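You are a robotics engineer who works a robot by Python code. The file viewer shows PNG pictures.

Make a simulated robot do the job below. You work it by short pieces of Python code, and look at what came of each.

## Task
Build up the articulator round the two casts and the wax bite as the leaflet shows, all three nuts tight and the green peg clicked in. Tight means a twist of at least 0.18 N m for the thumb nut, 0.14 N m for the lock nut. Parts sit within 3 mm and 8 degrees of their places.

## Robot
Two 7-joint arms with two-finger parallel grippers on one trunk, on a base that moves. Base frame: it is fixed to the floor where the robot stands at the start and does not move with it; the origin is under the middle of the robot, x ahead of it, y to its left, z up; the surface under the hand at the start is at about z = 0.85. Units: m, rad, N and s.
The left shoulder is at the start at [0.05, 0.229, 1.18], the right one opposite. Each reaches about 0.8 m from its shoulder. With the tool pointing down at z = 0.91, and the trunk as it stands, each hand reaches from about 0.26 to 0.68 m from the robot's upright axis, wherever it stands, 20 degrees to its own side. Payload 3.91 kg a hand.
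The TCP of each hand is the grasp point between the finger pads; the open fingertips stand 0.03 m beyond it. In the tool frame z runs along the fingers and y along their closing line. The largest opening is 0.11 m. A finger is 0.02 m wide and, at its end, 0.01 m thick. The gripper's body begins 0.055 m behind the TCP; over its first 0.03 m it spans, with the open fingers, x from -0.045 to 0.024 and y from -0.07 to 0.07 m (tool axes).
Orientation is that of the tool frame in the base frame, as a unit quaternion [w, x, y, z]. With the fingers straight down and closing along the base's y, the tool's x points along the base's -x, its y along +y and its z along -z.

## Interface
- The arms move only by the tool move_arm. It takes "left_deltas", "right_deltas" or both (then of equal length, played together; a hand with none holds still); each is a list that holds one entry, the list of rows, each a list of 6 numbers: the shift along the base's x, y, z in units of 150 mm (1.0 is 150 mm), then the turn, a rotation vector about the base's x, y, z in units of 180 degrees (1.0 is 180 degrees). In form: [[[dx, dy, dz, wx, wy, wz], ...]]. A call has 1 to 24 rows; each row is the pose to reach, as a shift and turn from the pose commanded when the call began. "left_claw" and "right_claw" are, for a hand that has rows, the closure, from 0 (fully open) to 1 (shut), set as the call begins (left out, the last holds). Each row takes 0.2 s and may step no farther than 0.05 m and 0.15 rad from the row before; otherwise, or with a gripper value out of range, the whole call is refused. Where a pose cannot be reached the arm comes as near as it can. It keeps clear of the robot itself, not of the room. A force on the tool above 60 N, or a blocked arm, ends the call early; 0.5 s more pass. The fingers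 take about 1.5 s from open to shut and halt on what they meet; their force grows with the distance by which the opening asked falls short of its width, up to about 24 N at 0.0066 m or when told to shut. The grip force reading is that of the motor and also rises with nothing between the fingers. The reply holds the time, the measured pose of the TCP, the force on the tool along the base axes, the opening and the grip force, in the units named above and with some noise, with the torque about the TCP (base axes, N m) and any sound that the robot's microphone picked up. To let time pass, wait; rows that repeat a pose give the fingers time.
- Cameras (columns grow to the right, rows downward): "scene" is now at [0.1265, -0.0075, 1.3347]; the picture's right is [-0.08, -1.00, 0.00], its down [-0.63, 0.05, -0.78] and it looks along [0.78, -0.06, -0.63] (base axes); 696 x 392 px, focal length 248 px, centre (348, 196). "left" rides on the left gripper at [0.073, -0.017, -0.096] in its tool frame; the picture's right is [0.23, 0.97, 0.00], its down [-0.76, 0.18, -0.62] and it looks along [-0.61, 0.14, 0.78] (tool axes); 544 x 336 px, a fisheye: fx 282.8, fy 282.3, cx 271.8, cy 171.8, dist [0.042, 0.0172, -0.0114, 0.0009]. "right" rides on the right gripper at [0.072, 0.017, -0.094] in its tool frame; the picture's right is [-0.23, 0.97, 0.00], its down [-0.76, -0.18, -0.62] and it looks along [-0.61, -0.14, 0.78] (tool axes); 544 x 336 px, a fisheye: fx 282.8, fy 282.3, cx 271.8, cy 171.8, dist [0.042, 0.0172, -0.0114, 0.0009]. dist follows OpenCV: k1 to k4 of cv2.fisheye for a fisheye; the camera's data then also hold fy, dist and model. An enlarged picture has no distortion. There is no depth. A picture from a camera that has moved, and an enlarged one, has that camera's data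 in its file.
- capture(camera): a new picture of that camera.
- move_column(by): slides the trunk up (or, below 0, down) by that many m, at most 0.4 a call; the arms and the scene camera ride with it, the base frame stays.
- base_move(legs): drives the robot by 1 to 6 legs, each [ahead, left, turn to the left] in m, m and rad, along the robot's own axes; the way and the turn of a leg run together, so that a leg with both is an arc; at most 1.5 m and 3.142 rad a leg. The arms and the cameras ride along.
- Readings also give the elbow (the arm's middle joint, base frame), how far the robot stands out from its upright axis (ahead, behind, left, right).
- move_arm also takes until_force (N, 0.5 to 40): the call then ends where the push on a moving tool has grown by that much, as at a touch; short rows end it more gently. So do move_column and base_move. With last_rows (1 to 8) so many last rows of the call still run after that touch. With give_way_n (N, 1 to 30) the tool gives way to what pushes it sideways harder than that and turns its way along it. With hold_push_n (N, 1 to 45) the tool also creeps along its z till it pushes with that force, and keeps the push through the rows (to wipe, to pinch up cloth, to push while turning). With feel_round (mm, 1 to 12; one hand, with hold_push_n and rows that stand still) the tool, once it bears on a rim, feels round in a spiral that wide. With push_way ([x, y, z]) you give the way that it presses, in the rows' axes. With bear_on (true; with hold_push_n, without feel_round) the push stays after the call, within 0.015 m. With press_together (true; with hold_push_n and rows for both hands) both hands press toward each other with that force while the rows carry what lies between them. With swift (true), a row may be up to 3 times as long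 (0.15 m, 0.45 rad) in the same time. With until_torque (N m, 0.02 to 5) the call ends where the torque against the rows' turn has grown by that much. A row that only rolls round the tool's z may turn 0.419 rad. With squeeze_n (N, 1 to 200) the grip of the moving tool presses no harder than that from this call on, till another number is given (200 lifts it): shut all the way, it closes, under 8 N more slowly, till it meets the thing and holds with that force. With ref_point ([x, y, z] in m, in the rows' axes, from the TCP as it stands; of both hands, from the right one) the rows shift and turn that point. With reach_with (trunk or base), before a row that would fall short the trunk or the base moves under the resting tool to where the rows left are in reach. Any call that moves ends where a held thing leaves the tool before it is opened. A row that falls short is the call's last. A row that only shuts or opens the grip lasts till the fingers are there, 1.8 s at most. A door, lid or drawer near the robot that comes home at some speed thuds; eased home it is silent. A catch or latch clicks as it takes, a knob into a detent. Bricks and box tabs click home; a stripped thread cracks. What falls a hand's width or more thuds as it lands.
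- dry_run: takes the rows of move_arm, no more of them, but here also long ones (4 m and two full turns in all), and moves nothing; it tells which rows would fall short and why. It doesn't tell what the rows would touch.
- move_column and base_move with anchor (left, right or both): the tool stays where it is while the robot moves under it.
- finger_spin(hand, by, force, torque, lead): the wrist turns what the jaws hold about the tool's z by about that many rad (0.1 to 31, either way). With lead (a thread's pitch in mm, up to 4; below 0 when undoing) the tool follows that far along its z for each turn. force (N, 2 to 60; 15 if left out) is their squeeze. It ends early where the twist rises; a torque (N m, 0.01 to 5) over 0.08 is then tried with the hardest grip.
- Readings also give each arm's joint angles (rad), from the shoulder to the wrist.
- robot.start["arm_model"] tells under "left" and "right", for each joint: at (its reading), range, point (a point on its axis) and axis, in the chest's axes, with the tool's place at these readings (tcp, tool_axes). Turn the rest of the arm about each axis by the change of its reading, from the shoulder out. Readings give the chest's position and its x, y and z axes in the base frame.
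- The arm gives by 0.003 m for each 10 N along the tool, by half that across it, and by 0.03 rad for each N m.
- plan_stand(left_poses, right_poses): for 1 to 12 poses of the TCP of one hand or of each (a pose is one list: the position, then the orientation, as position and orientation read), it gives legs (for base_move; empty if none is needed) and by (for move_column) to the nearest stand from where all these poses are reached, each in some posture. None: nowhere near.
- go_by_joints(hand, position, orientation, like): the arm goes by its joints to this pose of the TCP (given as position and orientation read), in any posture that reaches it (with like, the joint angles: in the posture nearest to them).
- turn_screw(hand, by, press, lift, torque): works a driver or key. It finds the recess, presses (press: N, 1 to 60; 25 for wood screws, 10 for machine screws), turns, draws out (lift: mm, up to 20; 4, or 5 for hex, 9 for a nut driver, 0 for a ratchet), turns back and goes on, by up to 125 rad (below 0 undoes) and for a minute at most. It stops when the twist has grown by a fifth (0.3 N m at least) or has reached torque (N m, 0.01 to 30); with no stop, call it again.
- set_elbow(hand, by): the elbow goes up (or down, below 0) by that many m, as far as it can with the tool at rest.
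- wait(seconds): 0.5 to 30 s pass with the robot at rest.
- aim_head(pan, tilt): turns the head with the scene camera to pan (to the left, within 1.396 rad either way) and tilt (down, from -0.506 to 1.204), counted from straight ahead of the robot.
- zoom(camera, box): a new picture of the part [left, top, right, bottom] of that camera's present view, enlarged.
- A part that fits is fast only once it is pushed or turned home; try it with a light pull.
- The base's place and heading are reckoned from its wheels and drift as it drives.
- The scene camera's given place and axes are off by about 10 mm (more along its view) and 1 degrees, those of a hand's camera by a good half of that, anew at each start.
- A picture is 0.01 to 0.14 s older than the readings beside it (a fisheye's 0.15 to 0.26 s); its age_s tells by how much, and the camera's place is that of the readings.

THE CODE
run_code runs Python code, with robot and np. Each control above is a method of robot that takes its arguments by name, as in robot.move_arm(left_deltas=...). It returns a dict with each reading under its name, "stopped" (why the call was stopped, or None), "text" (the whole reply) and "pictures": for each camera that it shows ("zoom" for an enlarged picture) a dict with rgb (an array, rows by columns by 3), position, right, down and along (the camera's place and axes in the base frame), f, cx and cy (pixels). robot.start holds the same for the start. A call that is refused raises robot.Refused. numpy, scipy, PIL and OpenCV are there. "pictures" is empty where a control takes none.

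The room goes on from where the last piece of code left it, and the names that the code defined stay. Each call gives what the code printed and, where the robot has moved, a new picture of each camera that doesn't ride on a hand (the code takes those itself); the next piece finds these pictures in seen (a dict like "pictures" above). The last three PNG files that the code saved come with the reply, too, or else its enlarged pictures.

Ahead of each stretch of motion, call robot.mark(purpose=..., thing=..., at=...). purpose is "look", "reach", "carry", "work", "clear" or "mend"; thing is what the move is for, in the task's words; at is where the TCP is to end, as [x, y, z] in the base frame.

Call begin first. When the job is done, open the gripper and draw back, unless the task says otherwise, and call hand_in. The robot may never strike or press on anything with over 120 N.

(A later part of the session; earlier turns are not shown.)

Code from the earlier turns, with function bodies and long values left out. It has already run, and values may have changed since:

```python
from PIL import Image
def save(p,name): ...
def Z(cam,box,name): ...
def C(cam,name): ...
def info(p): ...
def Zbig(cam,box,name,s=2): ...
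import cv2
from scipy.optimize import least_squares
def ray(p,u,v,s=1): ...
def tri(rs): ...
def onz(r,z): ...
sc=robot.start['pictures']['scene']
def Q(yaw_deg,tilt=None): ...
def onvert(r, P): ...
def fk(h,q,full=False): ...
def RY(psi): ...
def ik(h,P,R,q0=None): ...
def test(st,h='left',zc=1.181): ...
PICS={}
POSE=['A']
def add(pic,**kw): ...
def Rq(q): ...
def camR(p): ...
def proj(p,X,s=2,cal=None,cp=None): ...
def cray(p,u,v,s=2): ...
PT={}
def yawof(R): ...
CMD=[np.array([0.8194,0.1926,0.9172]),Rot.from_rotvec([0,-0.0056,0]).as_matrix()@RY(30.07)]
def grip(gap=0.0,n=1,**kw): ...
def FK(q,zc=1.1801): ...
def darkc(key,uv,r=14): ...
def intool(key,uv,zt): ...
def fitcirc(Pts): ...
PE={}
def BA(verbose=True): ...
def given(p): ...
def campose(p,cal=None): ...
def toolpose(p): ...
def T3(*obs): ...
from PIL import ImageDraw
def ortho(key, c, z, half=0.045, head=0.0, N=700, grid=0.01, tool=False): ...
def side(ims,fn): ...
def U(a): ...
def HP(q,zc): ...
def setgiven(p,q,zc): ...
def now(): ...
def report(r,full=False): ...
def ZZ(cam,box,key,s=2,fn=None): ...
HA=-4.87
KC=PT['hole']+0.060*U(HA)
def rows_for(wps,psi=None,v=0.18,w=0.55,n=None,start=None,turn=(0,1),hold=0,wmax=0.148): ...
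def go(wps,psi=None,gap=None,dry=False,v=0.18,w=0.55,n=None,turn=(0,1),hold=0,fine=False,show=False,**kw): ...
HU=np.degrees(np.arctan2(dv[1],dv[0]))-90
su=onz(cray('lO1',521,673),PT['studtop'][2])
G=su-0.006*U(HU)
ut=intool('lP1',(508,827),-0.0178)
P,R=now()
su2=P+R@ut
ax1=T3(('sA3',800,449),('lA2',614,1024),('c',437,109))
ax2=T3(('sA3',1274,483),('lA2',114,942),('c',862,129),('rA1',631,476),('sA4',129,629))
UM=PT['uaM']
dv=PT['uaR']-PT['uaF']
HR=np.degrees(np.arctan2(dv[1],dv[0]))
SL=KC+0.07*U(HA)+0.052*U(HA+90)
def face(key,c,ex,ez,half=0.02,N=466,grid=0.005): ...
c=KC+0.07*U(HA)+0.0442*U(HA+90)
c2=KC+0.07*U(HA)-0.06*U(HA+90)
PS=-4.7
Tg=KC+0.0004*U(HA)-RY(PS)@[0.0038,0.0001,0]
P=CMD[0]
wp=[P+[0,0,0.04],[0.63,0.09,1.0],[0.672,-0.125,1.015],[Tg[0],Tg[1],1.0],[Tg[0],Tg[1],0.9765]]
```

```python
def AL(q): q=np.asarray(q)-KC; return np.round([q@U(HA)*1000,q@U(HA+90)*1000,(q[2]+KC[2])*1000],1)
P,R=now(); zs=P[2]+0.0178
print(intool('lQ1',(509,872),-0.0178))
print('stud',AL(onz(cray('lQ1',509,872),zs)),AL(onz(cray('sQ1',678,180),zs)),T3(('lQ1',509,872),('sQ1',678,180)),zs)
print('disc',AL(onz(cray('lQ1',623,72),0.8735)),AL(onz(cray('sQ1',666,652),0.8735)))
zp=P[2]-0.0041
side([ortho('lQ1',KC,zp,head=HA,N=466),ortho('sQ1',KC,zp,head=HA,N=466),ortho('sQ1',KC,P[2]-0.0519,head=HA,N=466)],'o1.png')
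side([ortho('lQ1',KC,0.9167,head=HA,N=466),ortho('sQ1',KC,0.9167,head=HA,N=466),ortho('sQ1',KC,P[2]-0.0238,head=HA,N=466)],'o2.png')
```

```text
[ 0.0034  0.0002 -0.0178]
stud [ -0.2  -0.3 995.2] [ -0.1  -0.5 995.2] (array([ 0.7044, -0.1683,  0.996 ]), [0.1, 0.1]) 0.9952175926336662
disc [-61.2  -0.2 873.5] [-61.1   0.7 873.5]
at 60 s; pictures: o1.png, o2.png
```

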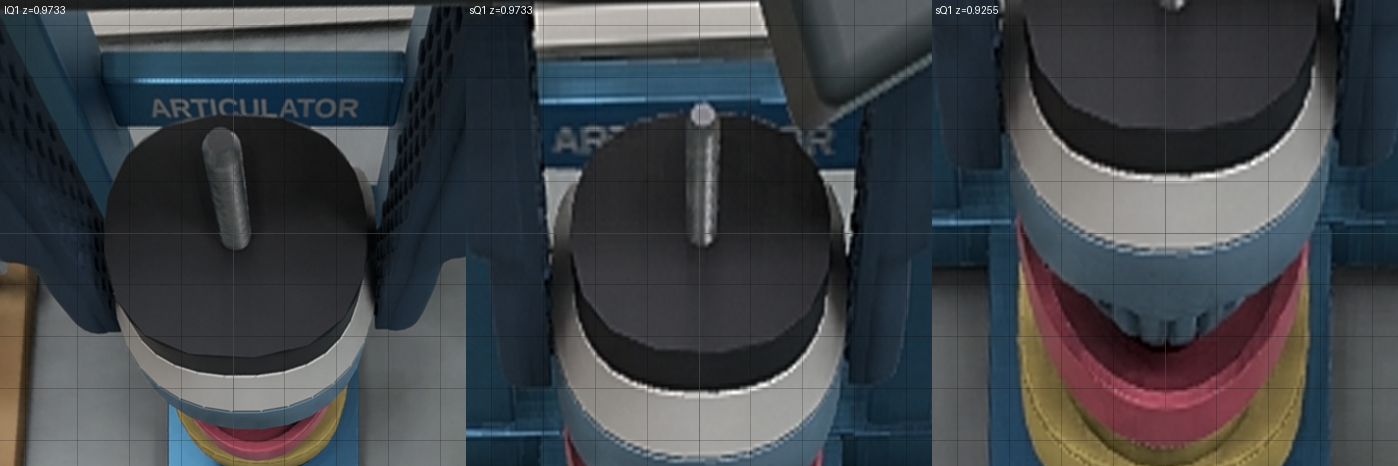

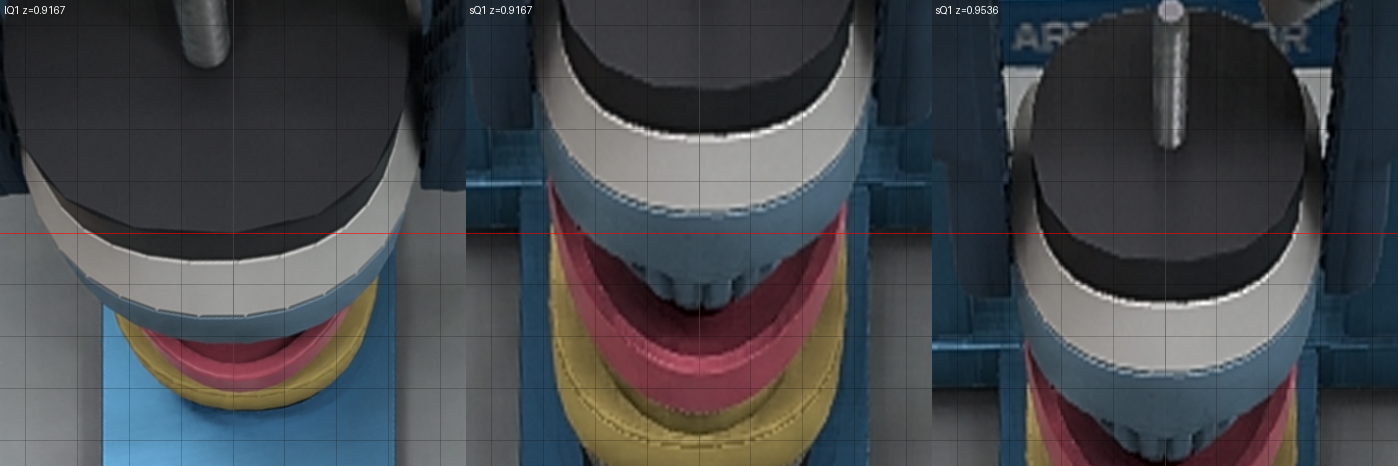

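```python
P=now()[0]; tx=P[:2]+[0.0004,0.0002]
r=go([[tx[0],tx[1],0.971],[tx[0],tx[1],0.962]],PS,fine=True,n=7,until_force=5)
POSE[0]='R'
ZZ('left',[150,0,390,215],'lR1')
ZZ('scene',[315,205,390,285],'sR1')
```

```text
t 61.6 stop: stopped in row 7 (left hand): the force on the tool changed by as much as was asked; the commanded pose now lies on the row's line, as far along as the tool got | P [ 0.7088 -0.1683  0.9654] read-P [ 1.3 -1.5  1.9] psi -4.36 tilt [-0.11 -0.3 ] | F [0.4, -0.3, -0.8] None M [0.04, 0.01, -0.01] gap 0.0598 grip 24.0 q [1.529, 0.368, -1.59, 1.573, -1.607, 1.532, -1.829] chest z 1.1791
at 62 s; pictures: scene, lR1.png, sR1.png
```

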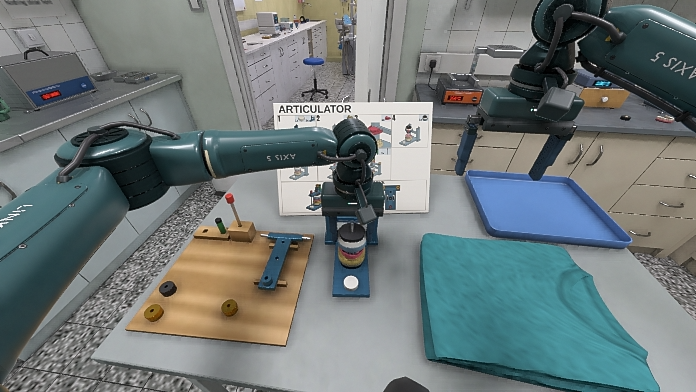

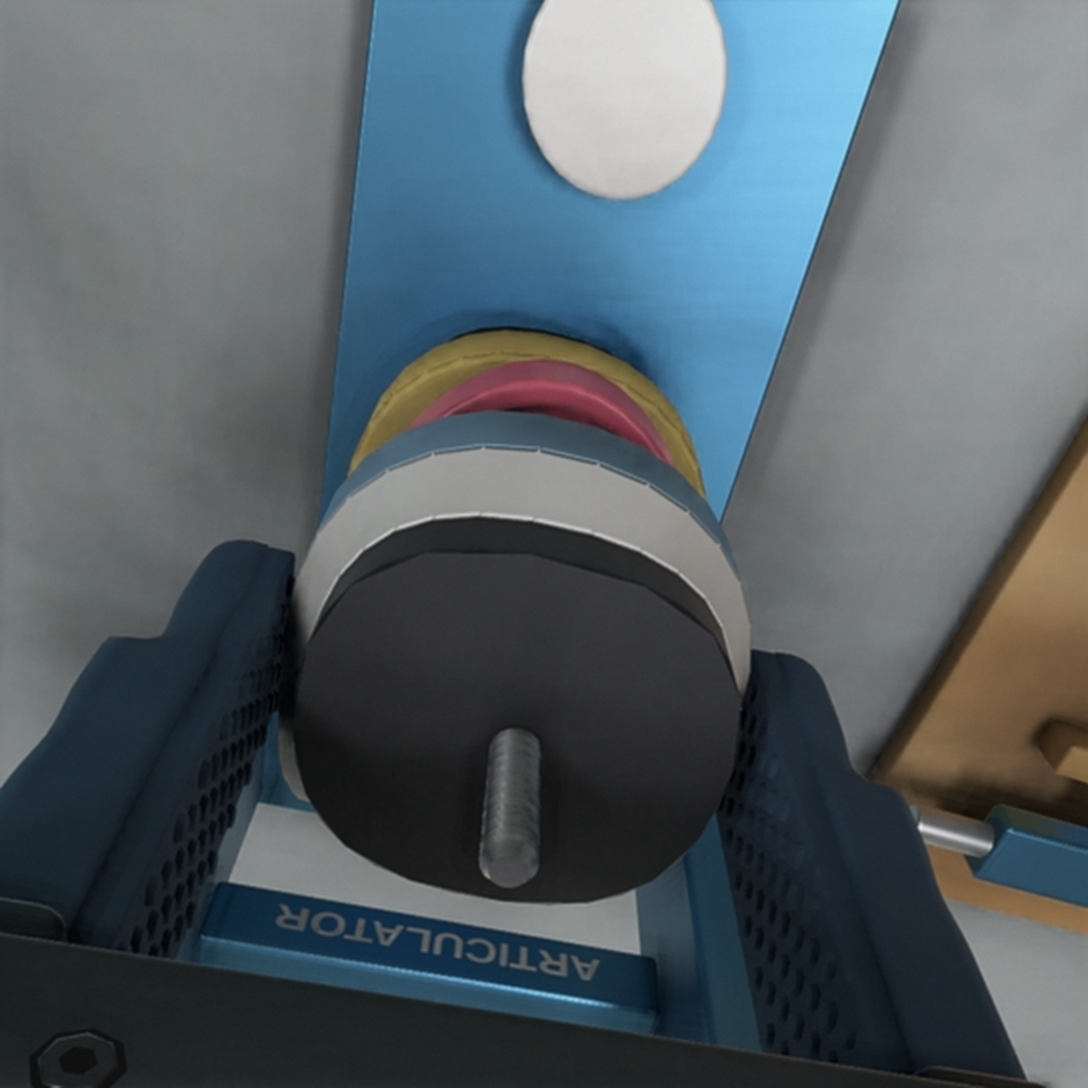

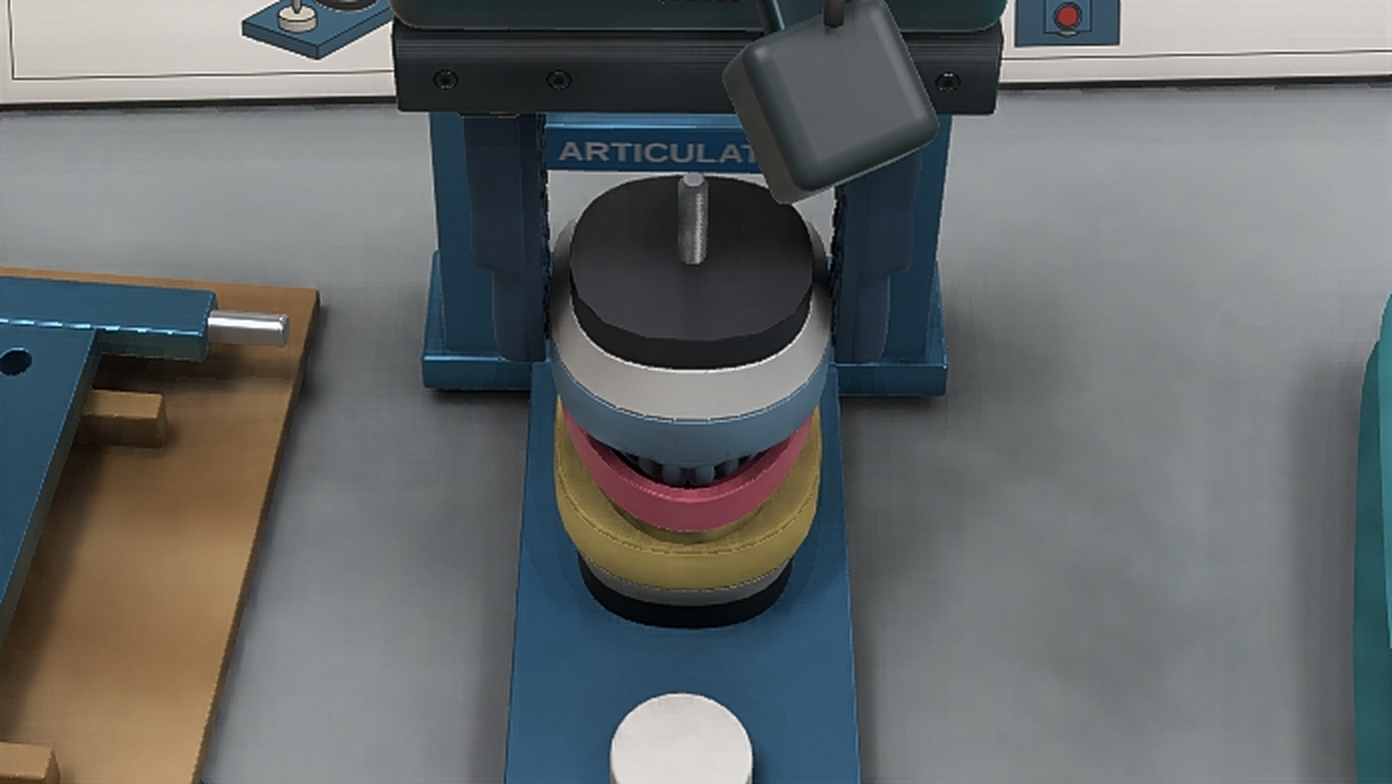

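```python
print(T3(('lE2',446,650),('lI2',692,922),('sA2',1192,276)))
G=PT['uaM']+0.013*U(HR)
robot.mark(purpose='clear',thing='upper cast',at=[0.709,-0.168,1.02])
r=grip(0.072,n=2)
robot.mark(purpose='reach',thing='upper arm of the articulator',at=[G[0],G[1],0.903])
P=CMD[0]
wp=[P+[0,0,0.04],[0.71,-0.145,1.032],[0.72,-0.04,1.015],[G[0],G[1],0.97],[G[0],G[1],0.93]]
go(wp,HR,dry=True,show=True,v=0.15)
```

```text
(array([ 0.6397, -0.0077,  0.8683]), [0.7, 0.4, 0.4])
t 62.4 stop: None | P [ 0.7088 -0.1683  0.9655] read-P [ 1.3 -1.5  1.7] psi -4.88 tilt [-0.11 -0.3 ] | F [1.2, -0.6, -0.2] [-0.24, 0.04, 0.07] M [-0.02, 0.02, 0.0] gap 0.0715 grip 0.1 q [1.529, 0.368, -1.59, 1.573, -1.607, 1.532, -1.838] chest z 1.1792
11 every row is in reach
[ 0.709 -0.168  0.973] -5
[ 0.709 -0.168  0.993] -5
[ 0.709 -0.163  1.019] -6
[ 0.71  -0.139  1.032] -6
[ 0.713 -0.102  1.028] -7
[ 0.717 -0.061  1.021] -7
[ 0.721 -0.032  1.01 ] -8
[ 0.725 -0.009  0.984] -8
[ 0.726 -0.005  0.957] -9
[ 0.726 -0.005  0.937] -9
[ 0.726 -0.005  0.93 ] -9
at 62 s; pictures: scene
```

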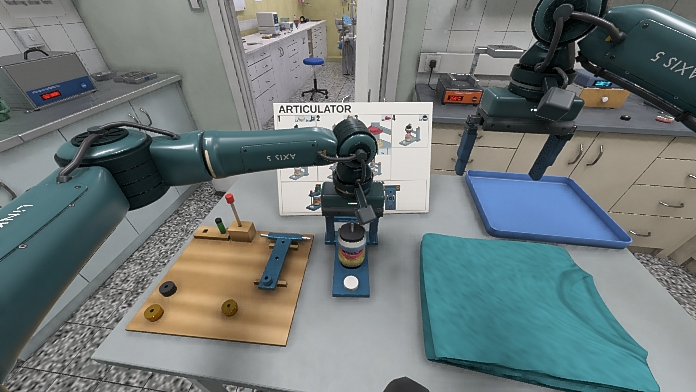

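```python
r=go(wp,HR,v=0.15)
POSE[0]='S'
ZZ('left',[150,0,390,215],'lS1')
ZZ('scene',[315,192,390,300],'sS1')
for n in('uaF','uaM','uaR'): print(n,proj(PICS['lS1'],PT[n]))
```

```text
t 65.1 stop: None | P [ 0.7259 -0.0044  0.9291] read-P [ 0.9 -0.7  0.3] psi -8.77 tilt [-0.2  -0.07] | F [-0.9, -0.2, -0.7] None M [-0.01, -0.01, 0.03] gap 0.0715 grip 0.1 q [1.45, 0.833, -1.609, 1.784, -1.674, 1.464, -2.154] chest z 1.1809
uaF [665.364   7.763]
uaM [537.3007 518.4263]
uaR [478.8387 773.5481]
at 65 s; pictures: scene, lS1.png, sS1.png
```

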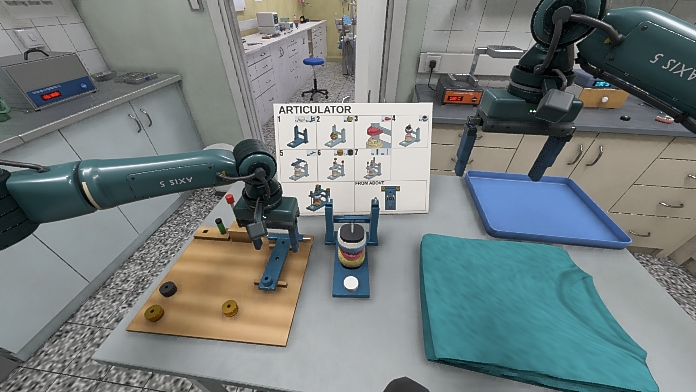

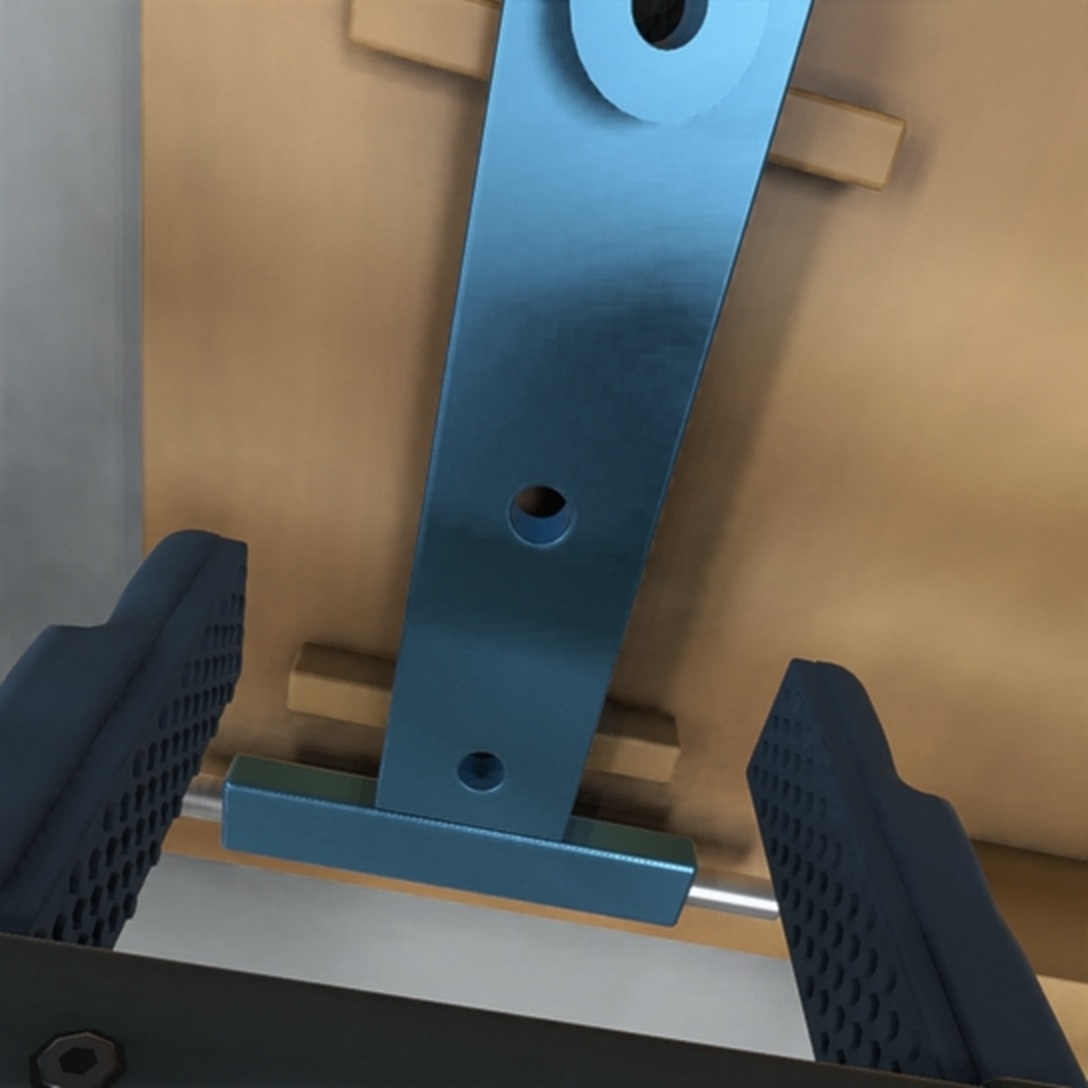

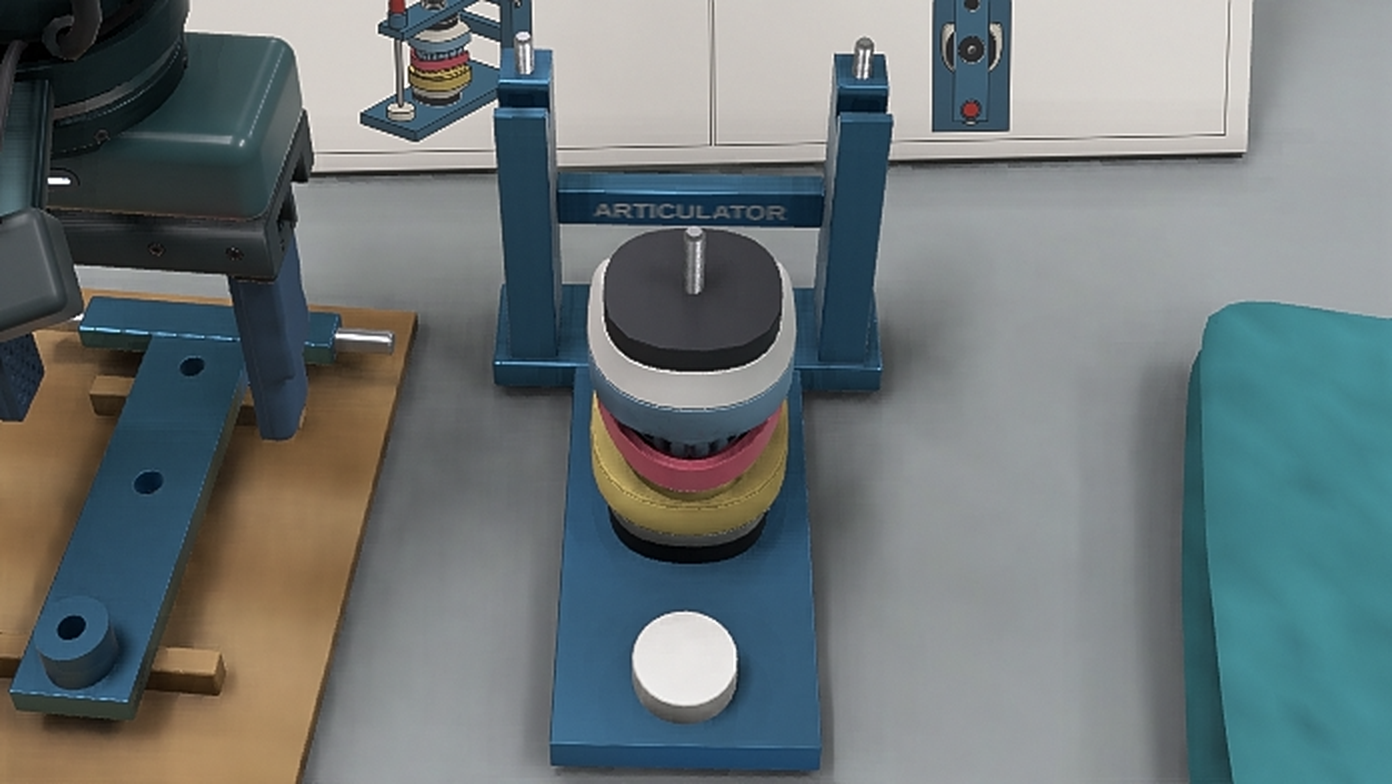

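```python
print('stud',AL(onz(cray('sS1',694,233),0.9833)),AL(onz(cray('sS1',523,38),0.9874)),AL(onz(cray('sS1',865,44),0.9874)))
um=onz(cray('lS1',541,515),0.8778); ur=onz(cray('lS1',481,771),0.8778); print(um,ur)
G=um+0.013*U(HR)
r=go([[G[0],G[1],0.915],[G[0],G[1],0.9035]],HR,gap=0.046,fine=True,v=0.06)
r=grip(0.0,squeeze_n=200)
POSE[0]='T'
ZZ('left',[150,0,390,215],'lT1')
```

```text
stud [ -0.2  -0.1 983.3] [ 77.4  52.  987.4] [ 76.8 -52.  987.4]
[ 0.7126 -0.002   0.8778] [ 0.7581 -0.0094  0.8778]
t 66.3 stop: None | P [ 0.7263 -0.005   0.9041] read-P [0.2 0.2 0.5] psi -8.89 tilt [-0.14 -0.12] | F [-0.2, 0.2, -0.3] None M [0.05, -0.01, 0.01] gap 0.0458 grip 0.0 q [1.405, 0.822, -1.628, 1.763, -1.714, 1.417, -2.159] chest z 1.1809
t 66.8 stop: None | P [ 0.7263 -0.005   0.9041] read-P [0.2 0.1 0.4] psi -8.89 tilt [-0.14 -0.12] | F [0.2, -0.6, 0.5] [0.22, 0.1, -0.2] M [-0.03, 0.01, 0.01] gap 0.0338 grip 24.5 q [1.405, 0.822, -1.628, 1.763, -1.714, 1.417, -2.159] chest z 1.1809
at 67 s; pictures: scene, lT1.png
```

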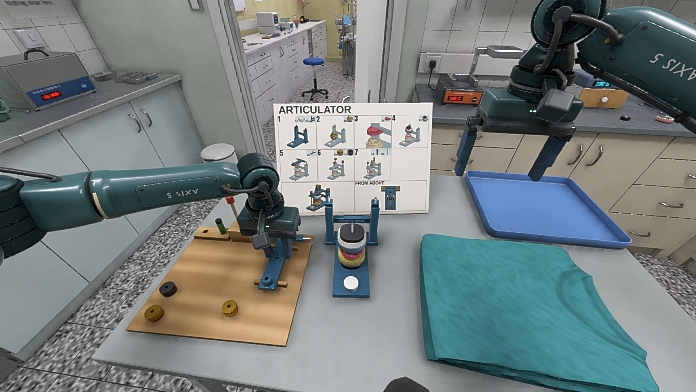

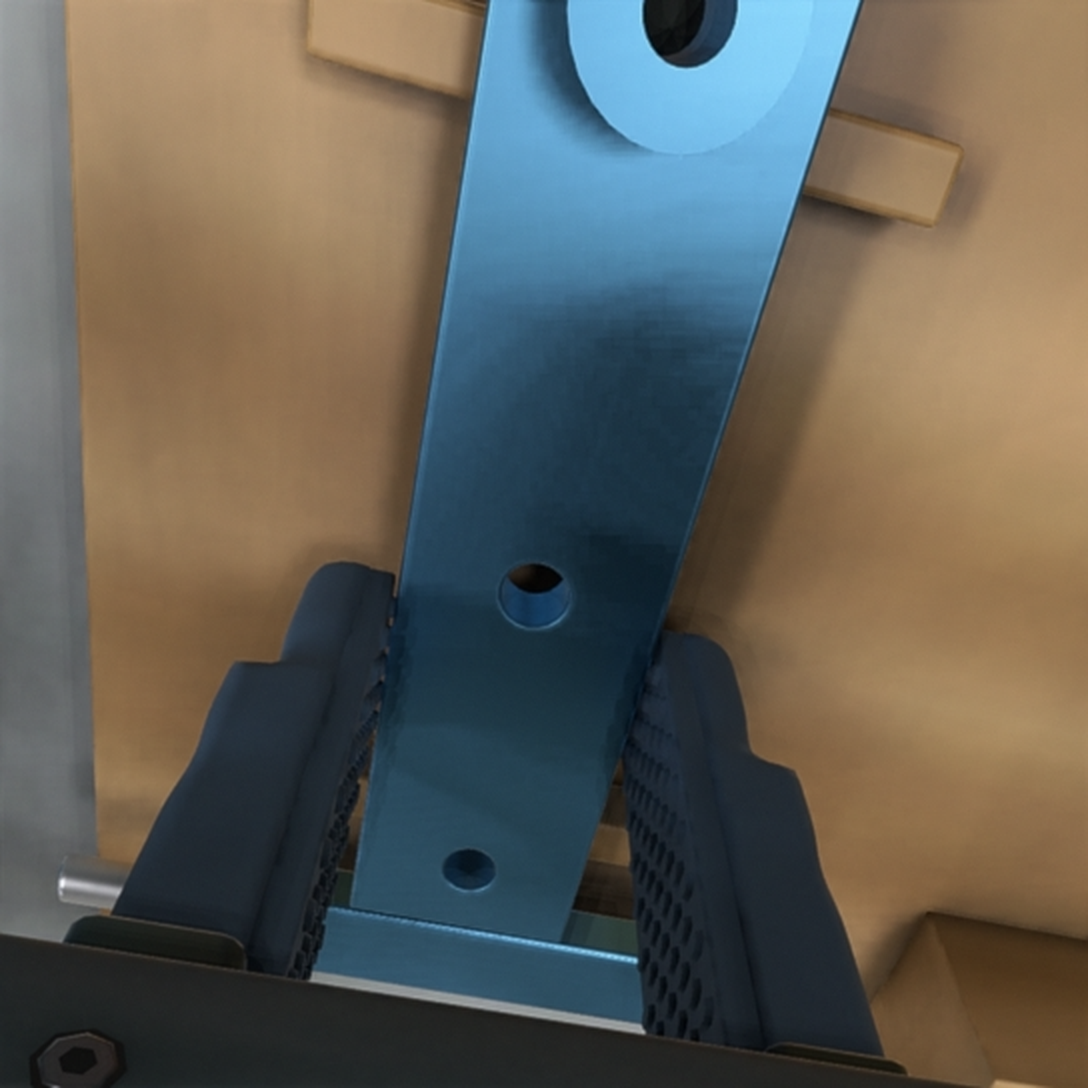

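```python
zt=0.9041-0.8778
hm=intool('lT1',(534,596),zt); hr=intool('lT1',(468,869),zt); hf=intool('lT1',(690,8),zt-0.0151); print(hm,hr,hf)
dh=np.degrees(np.arctan2(hr[1]-hf[1],-(hr[0]-hf[0]))); print(dh)
PS=HA-dh
Tg=KC-RY(PS)@[hm[0],hm[1],0]; print(Tg,CMD[0]-now()[0])
P=CMD[0]
wp=[P+[0,0,0.05],[0.722,-0.03,1.02],[0.719,-0.12,1.048],[Tg[0],Tg[1],1.04],[Tg[0],Tg[1],1.0235]]
go(wp,PS,dry=True,show=True,v=0.11)
```

```text
[0.0125 0.     0.0263] [-0.0338 -0.0004  0.0263] [0.0731 0.0003 0.0112]
-0.3546575276336899
[ 0.7178 -0.169   0.8638] [-0.0007  0.0007  0.0003]
14 every row is in reach
[ 0.726 -0.004  0.909] -9
[ 0.726 -0.004  0.921] -8
[ 0.726 -0.004  0.942] -8
[ 0.725 -0.005  0.967] -8
[ 0.724 -0.014  0.995] -7
[ 0.722 -0.027  1.017] -7
[ 0.721 -0.045  1.03 ] -7
[ 0.72  -0.073  1.04 ] -6
[ 0.719 -0.104  1.047] -6
[ 0.719 -0.131  1.048] -5
[ 0.718 -0.16   1.044] -5
[ 0.718 -0.169  1.038] -5
[ 0.718 -0.169  1.028] -4
[ 0.718 -0.169  1.024] -4
at 67 s; pictures: scene
```

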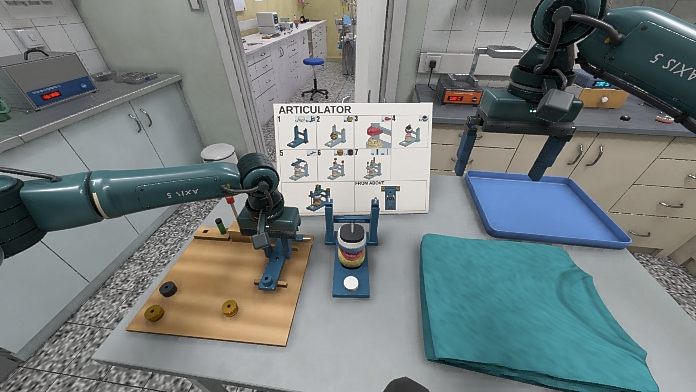

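```python
wp=[P+[0,0,0.06],[0.723,-0.022,1.032],[0.719,-0.11,1.056],[Tg[0],Tg[1],1.043],[Tg[0],Tg[1],1.0235]]
robot.mark(purpose='carry',thing='upper arm of the articulator',at=[Tg[0],Tg[1],0.998])
r=go(wp,PS,v=0.11)
POSE[0]='U'
ZZ('left',[130,0,410,225],'lU1')
ZZ('scene',[310,180,400,275],'sU1')
ZZ('right',[395,0,544,130],'rU1')
```

```text
t 70.2 stop: None | P [ 0.7185 -0.1682  1.0227] read-P [ 0.8 -1.   1.1] psi -4.37 tilt [-0.19 -0.07] | F [0.6, 0.2, -2.9] None M [-0.01, 0.01, -0.02] gap 0.0337 grip 24.0 q [1.609, 0.356, -1.524, 1.527, -1.534, 1.632, -1.862] chest z 1.1811
at 70 s; pictures: scene, lU1.png, sU1.png, rU1.png
```

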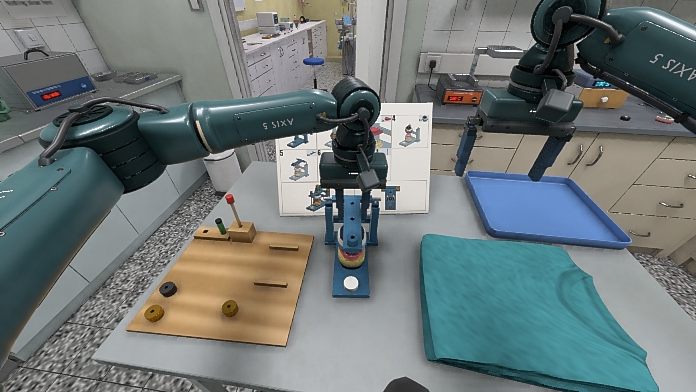

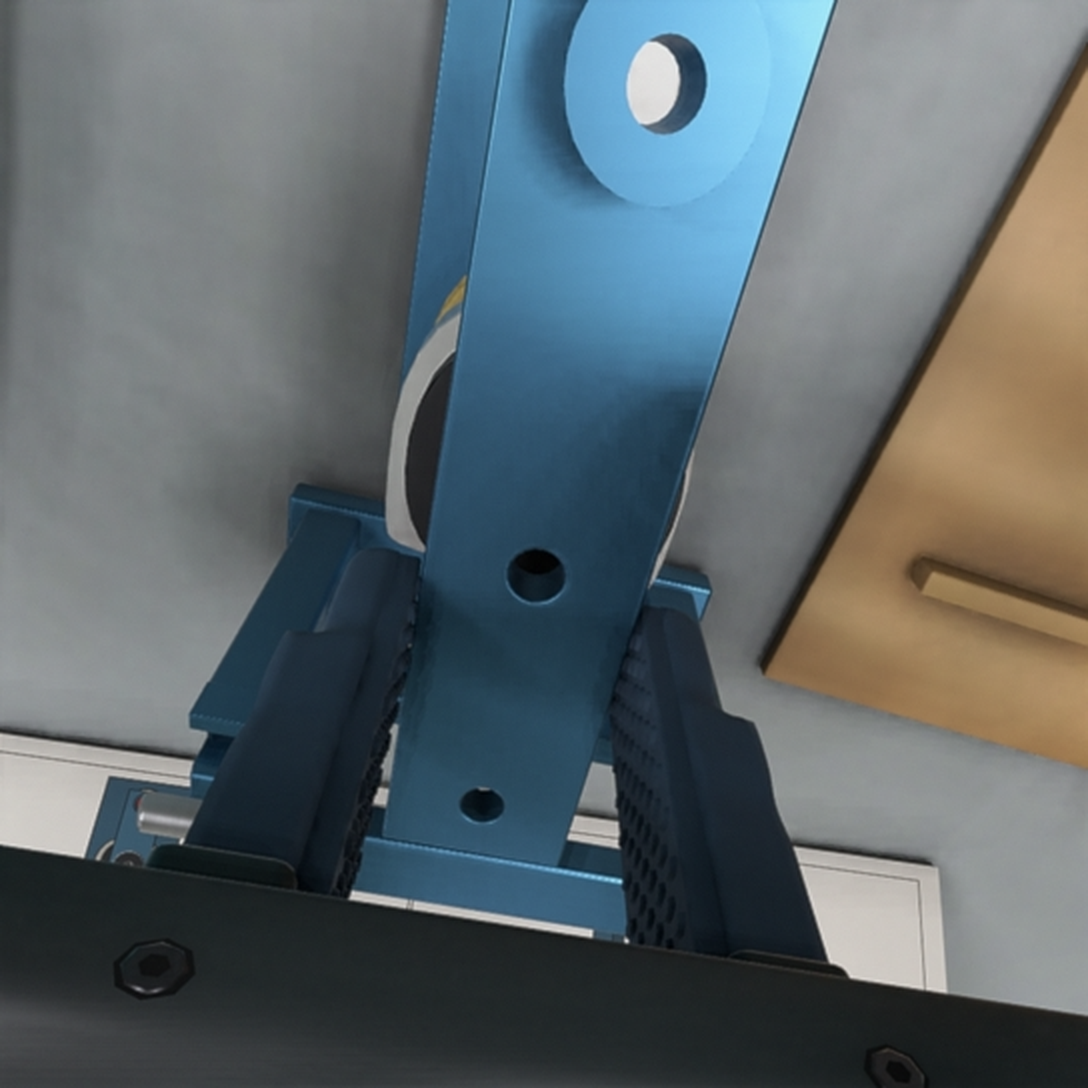

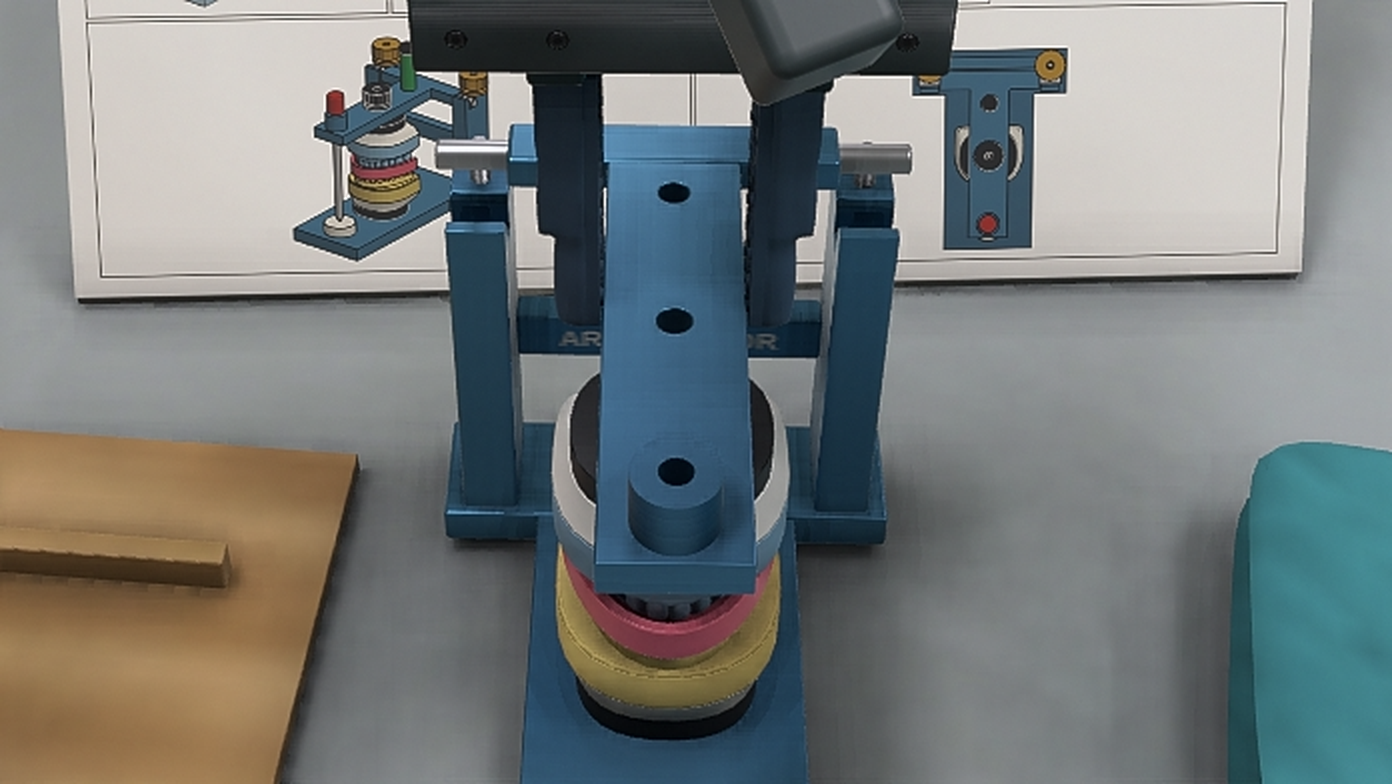

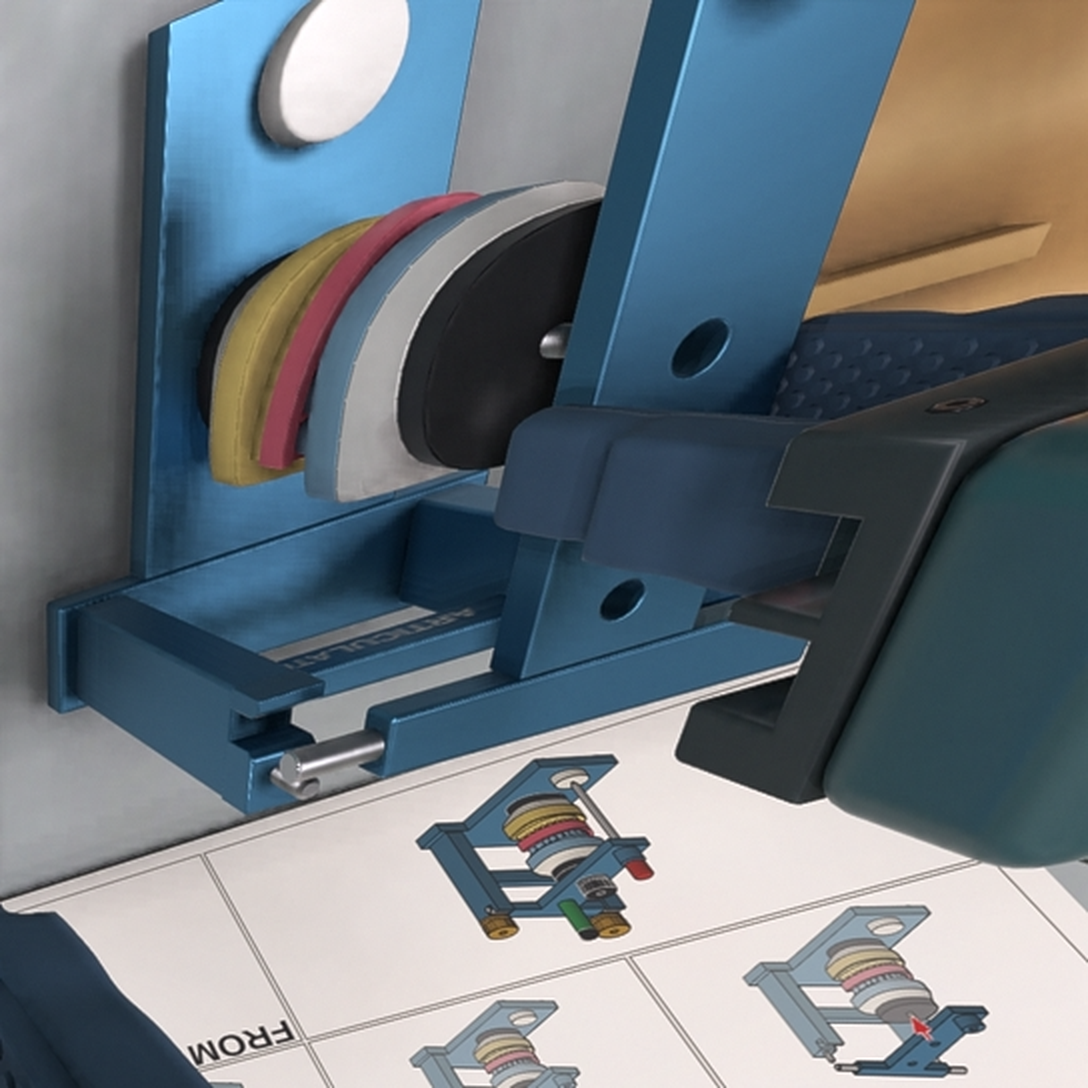

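```python
def fix(*obs,st=0.0008,sr=0.002):
    q=PICS[obs[0][0]]['pose']
    def res(e):
        PE[q]=e; return np.r_[np.concatenate([(proj(PICS[k],PT[n])-uv)/1.5 for k,n,uv in obs]),e[:3]/st,e[3:]/sr]
    r0=res(np.zeros(6)); s=least_squares(res,np.zeros(6),x_scale=0.001); PE[q]=s.x
    print(q,np.round(s.x*1000,1),'before',np.round(r0[:-6]*1.5,1),'after',np.round(s.fun[:-6]*1.5,1))
fix(('rU1','bFR',(168,23)),('rU1','cFR',(62,604)),('rU1','pRo',(260,702)),('rU1','pRi',(323,683)))
fix(('sU1','cFL',(445,510)),('sU1','cFR',(887,520)),('sU1','pLo',(446,234)),('sU1','pRo',(899,240)),('sU1','bdFR',(358,456)),st=0.0003,sr=0.0006)
fix(('lU1','pRo',(189,716)),('lU1','bdFR',(766,676)),('lU1','cFR',(293,497)),('lU1','cFL',(708,591)),st=0.0005,sr=0.0015)
for n,o in dict(M=[('lU1',536,575),('sU1',674,320),('rU1',700,348)],R=[('lU1',482,804),('sU1',674,192),('rU1',622,599)],F=[('lU1',666,83),('sU1',676,471)],axR=[('sU1',910,157),('rU1',291,768)]).items():
    X,e=T3(*o); print(n,AL(X),e)
print(AL(onz(cray('sU1',437,153),0.9922)),AL(onz(cray('sU1',910,157),0.9922)))
print(intool('lU1',(536,575),zt),intool('lU1',(482,804),zt),intool('lU1',(666,83),zt-0.0151))
```

```text
U_right [-0.  -0.3  0.  -1.1 -1.3  1.6] before [-0.   4.2 -3.4  7.7 -4.   1.  -2.8  2.8] after [ 1.9 -0.7 -1.4  4.8 -1.2 -2.2  0.1 -0.6]
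U_scene [ 0.1  0.   0.1  0.2 -0.1 -0.1] before [ 1.1  1.9 -1.4 -1.3 -0.6 -2.7 -0.7 -1.9 -0.2 -1.7] after [ 1.4  2.8 -1.1 -0.3 -0.3 -1.7 -0.4 -0.9  0.1 -0.7]
U_left [-0.1 -0.9  0.3 -0.4 -2.4 -0. ] before [-8.2 -0.7 -6.8  0.5 -8.9  0.5 -1.5  1.5] after [-0.4 -1.1 -2.1  0.1 -3.2  0.5  3.4  1.1]
M [ -0.1  -0.3 998.5] [0.5, 0.3, 0.3]
R [ 46.   -0.2 998.3] [0.6, 0.2, 0.5]
F [ -59.9   -0.5 1012.9] [0.3, 0.3]
axR [ 66.8 -61.7 993.9] [0.3, 0.3]
[ 67.5  62.1 992.2] [ 68.5 -62.1 992.2]
[ 0.0127 -0.      0.0263] [-0.0336 -0.0002  0.0263] [0.0732 0.0002 0.0112]
at 70 s; pictures: none, as the robot has not moved
```

```python
P=now()[0]; tx=P[:2]+[-0.0002,0.0002]
r=go([[tx[0],tx[1],1.012],[tx[0],tx[1],0.9935]],PS,fine=True,n=9,until_force=6)
POSE[0]='V'
ZZ('left',[130,0,410,225],'lV1')
ZZ('scene',[310,180,400,275],'sV1')
ZZ('right',[395,0,544,130],'rV1')
```

```text
t 72.6 stop: stopped in row 9 (left hand): the force on the tool changed by as much as was asked; the commanded pose now lies on the row's line, as far along as the tool got | P [ 0.7188 -0.1686  0.9991] read-P [ 0.9 -0.8 -0.5] psi -4.43 tilt [-0.11 -0.18] | F [0.7, 0.6, -2.4] None M [0.01, 0.02, 0.01] gap 0.0337 grip 24.4 q [1.571, 0.358, -1.546, 1.532, -1.569, 1.593, -1.862] chest z 1.181
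at 73 s; pictures: scene, lV1.png, sV1.png, rV1.png
```

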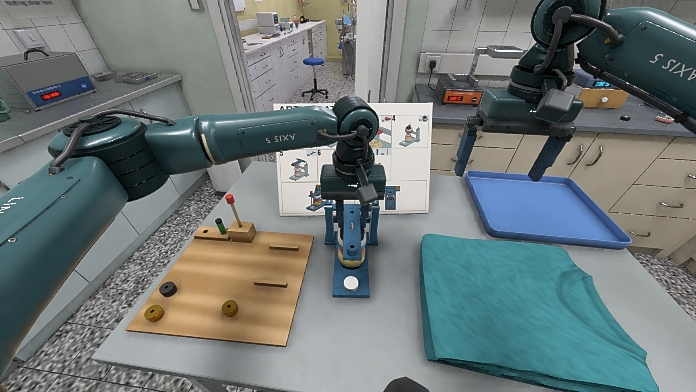

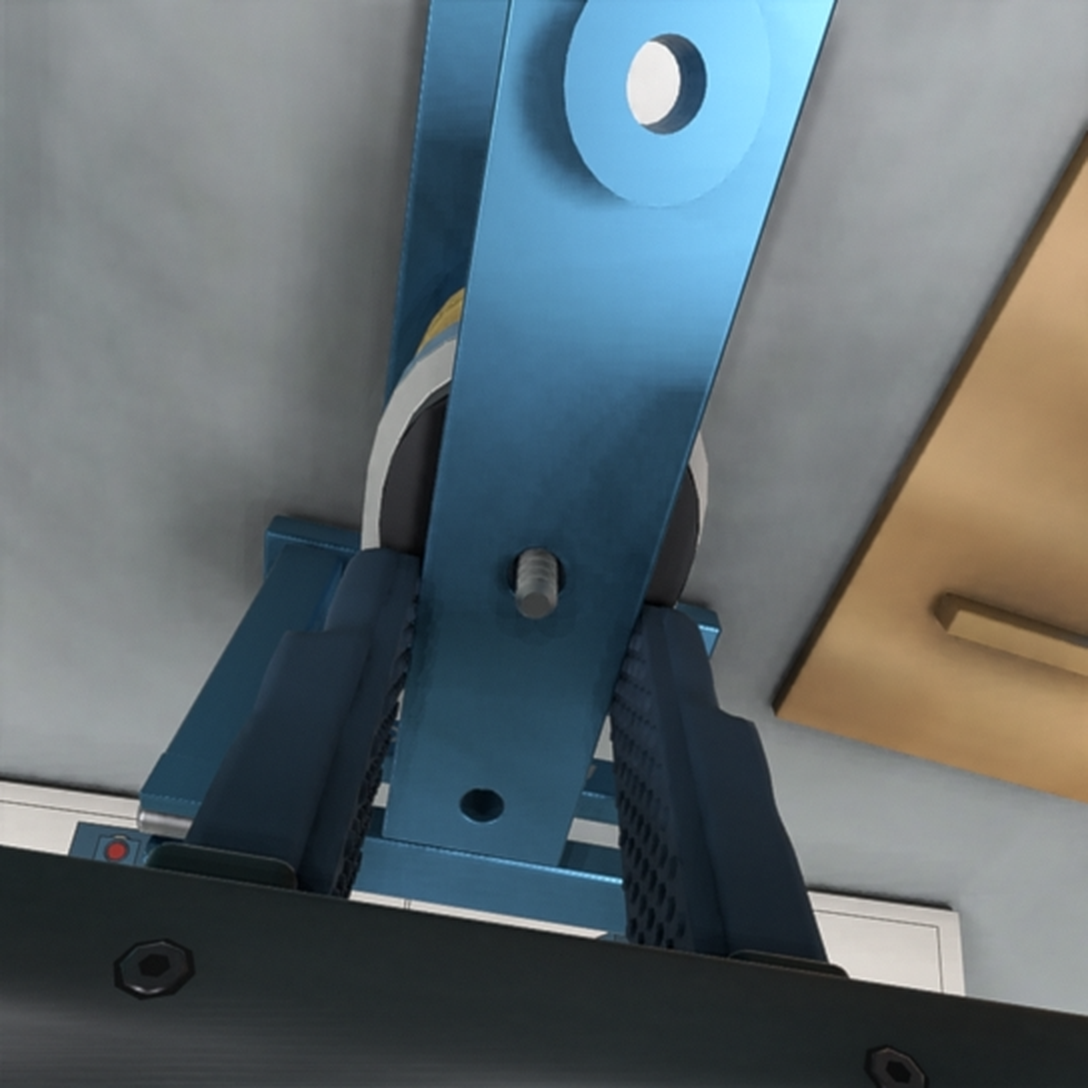

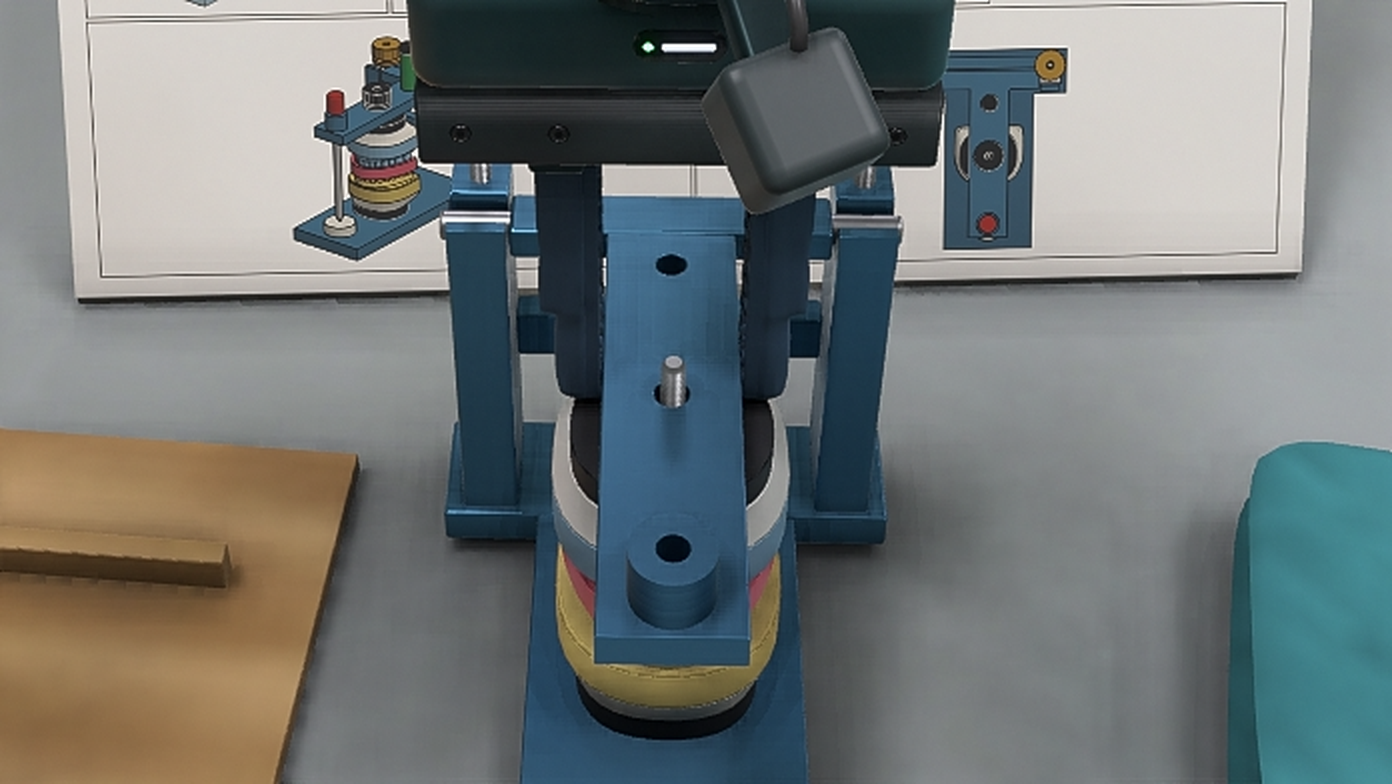

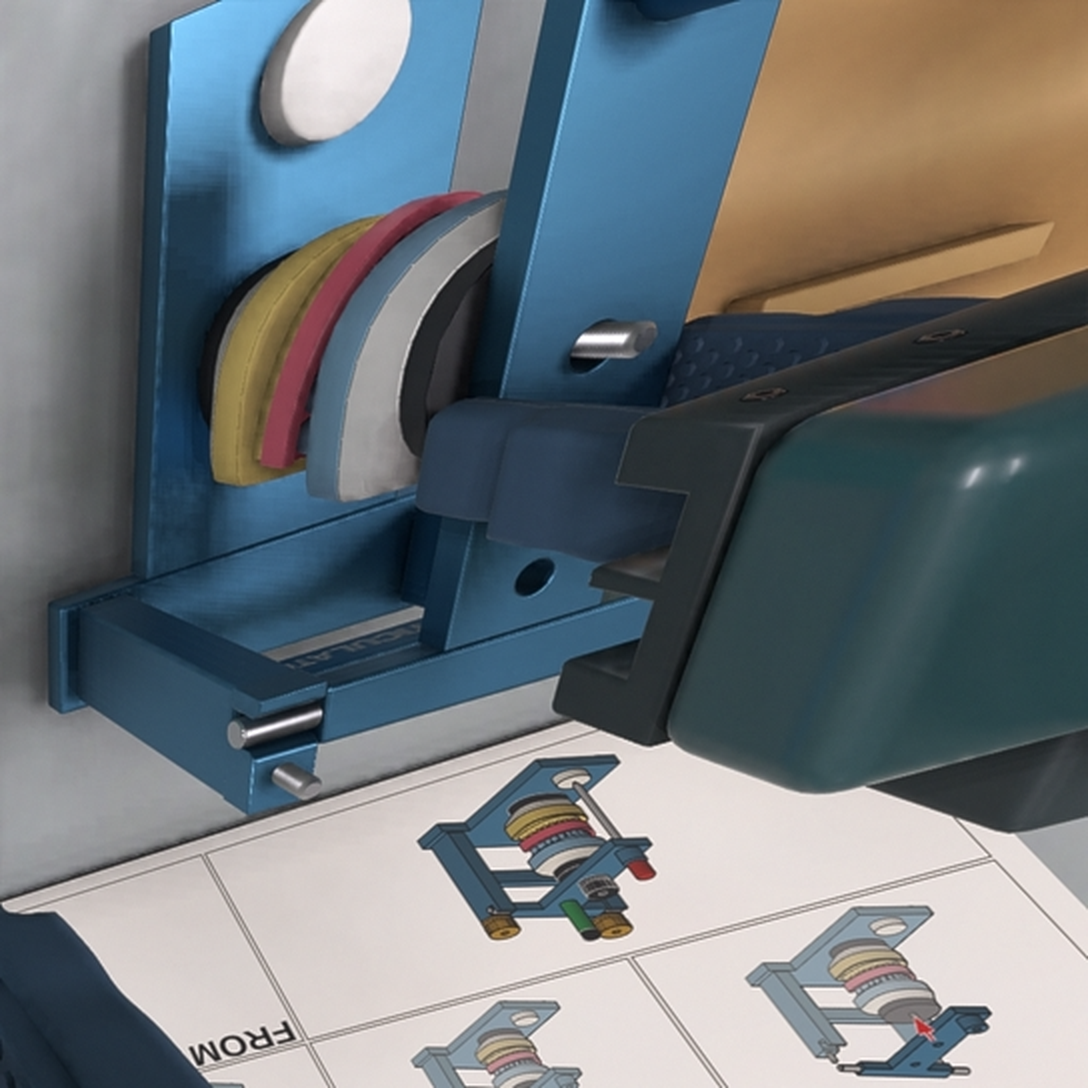

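```python
sc['cam']='scene'; sc['stand']=0; sc['pose']='start_scene'
sN=ZZ('scene',[262,92,445,225],'sV2')
print(T3(('lV1',958,908),('sV1',76,297),('rA1',803,683)))
ZZ('right',[300,120,544,320],'rV2')
im=Image.fromarray(np.asarray(sc['rgb']).astype(np.uint8)).crop((310,68,460,178)).resize((1200,880),Image.LANCZOS); im.save('z1.png')
```

```text
(array([0.8779, 0.0188, 0.851 ]), [1.1, 1.0, 1.6])
at 73 s; pictures: sV2.png, rV2.png, z1.png
```

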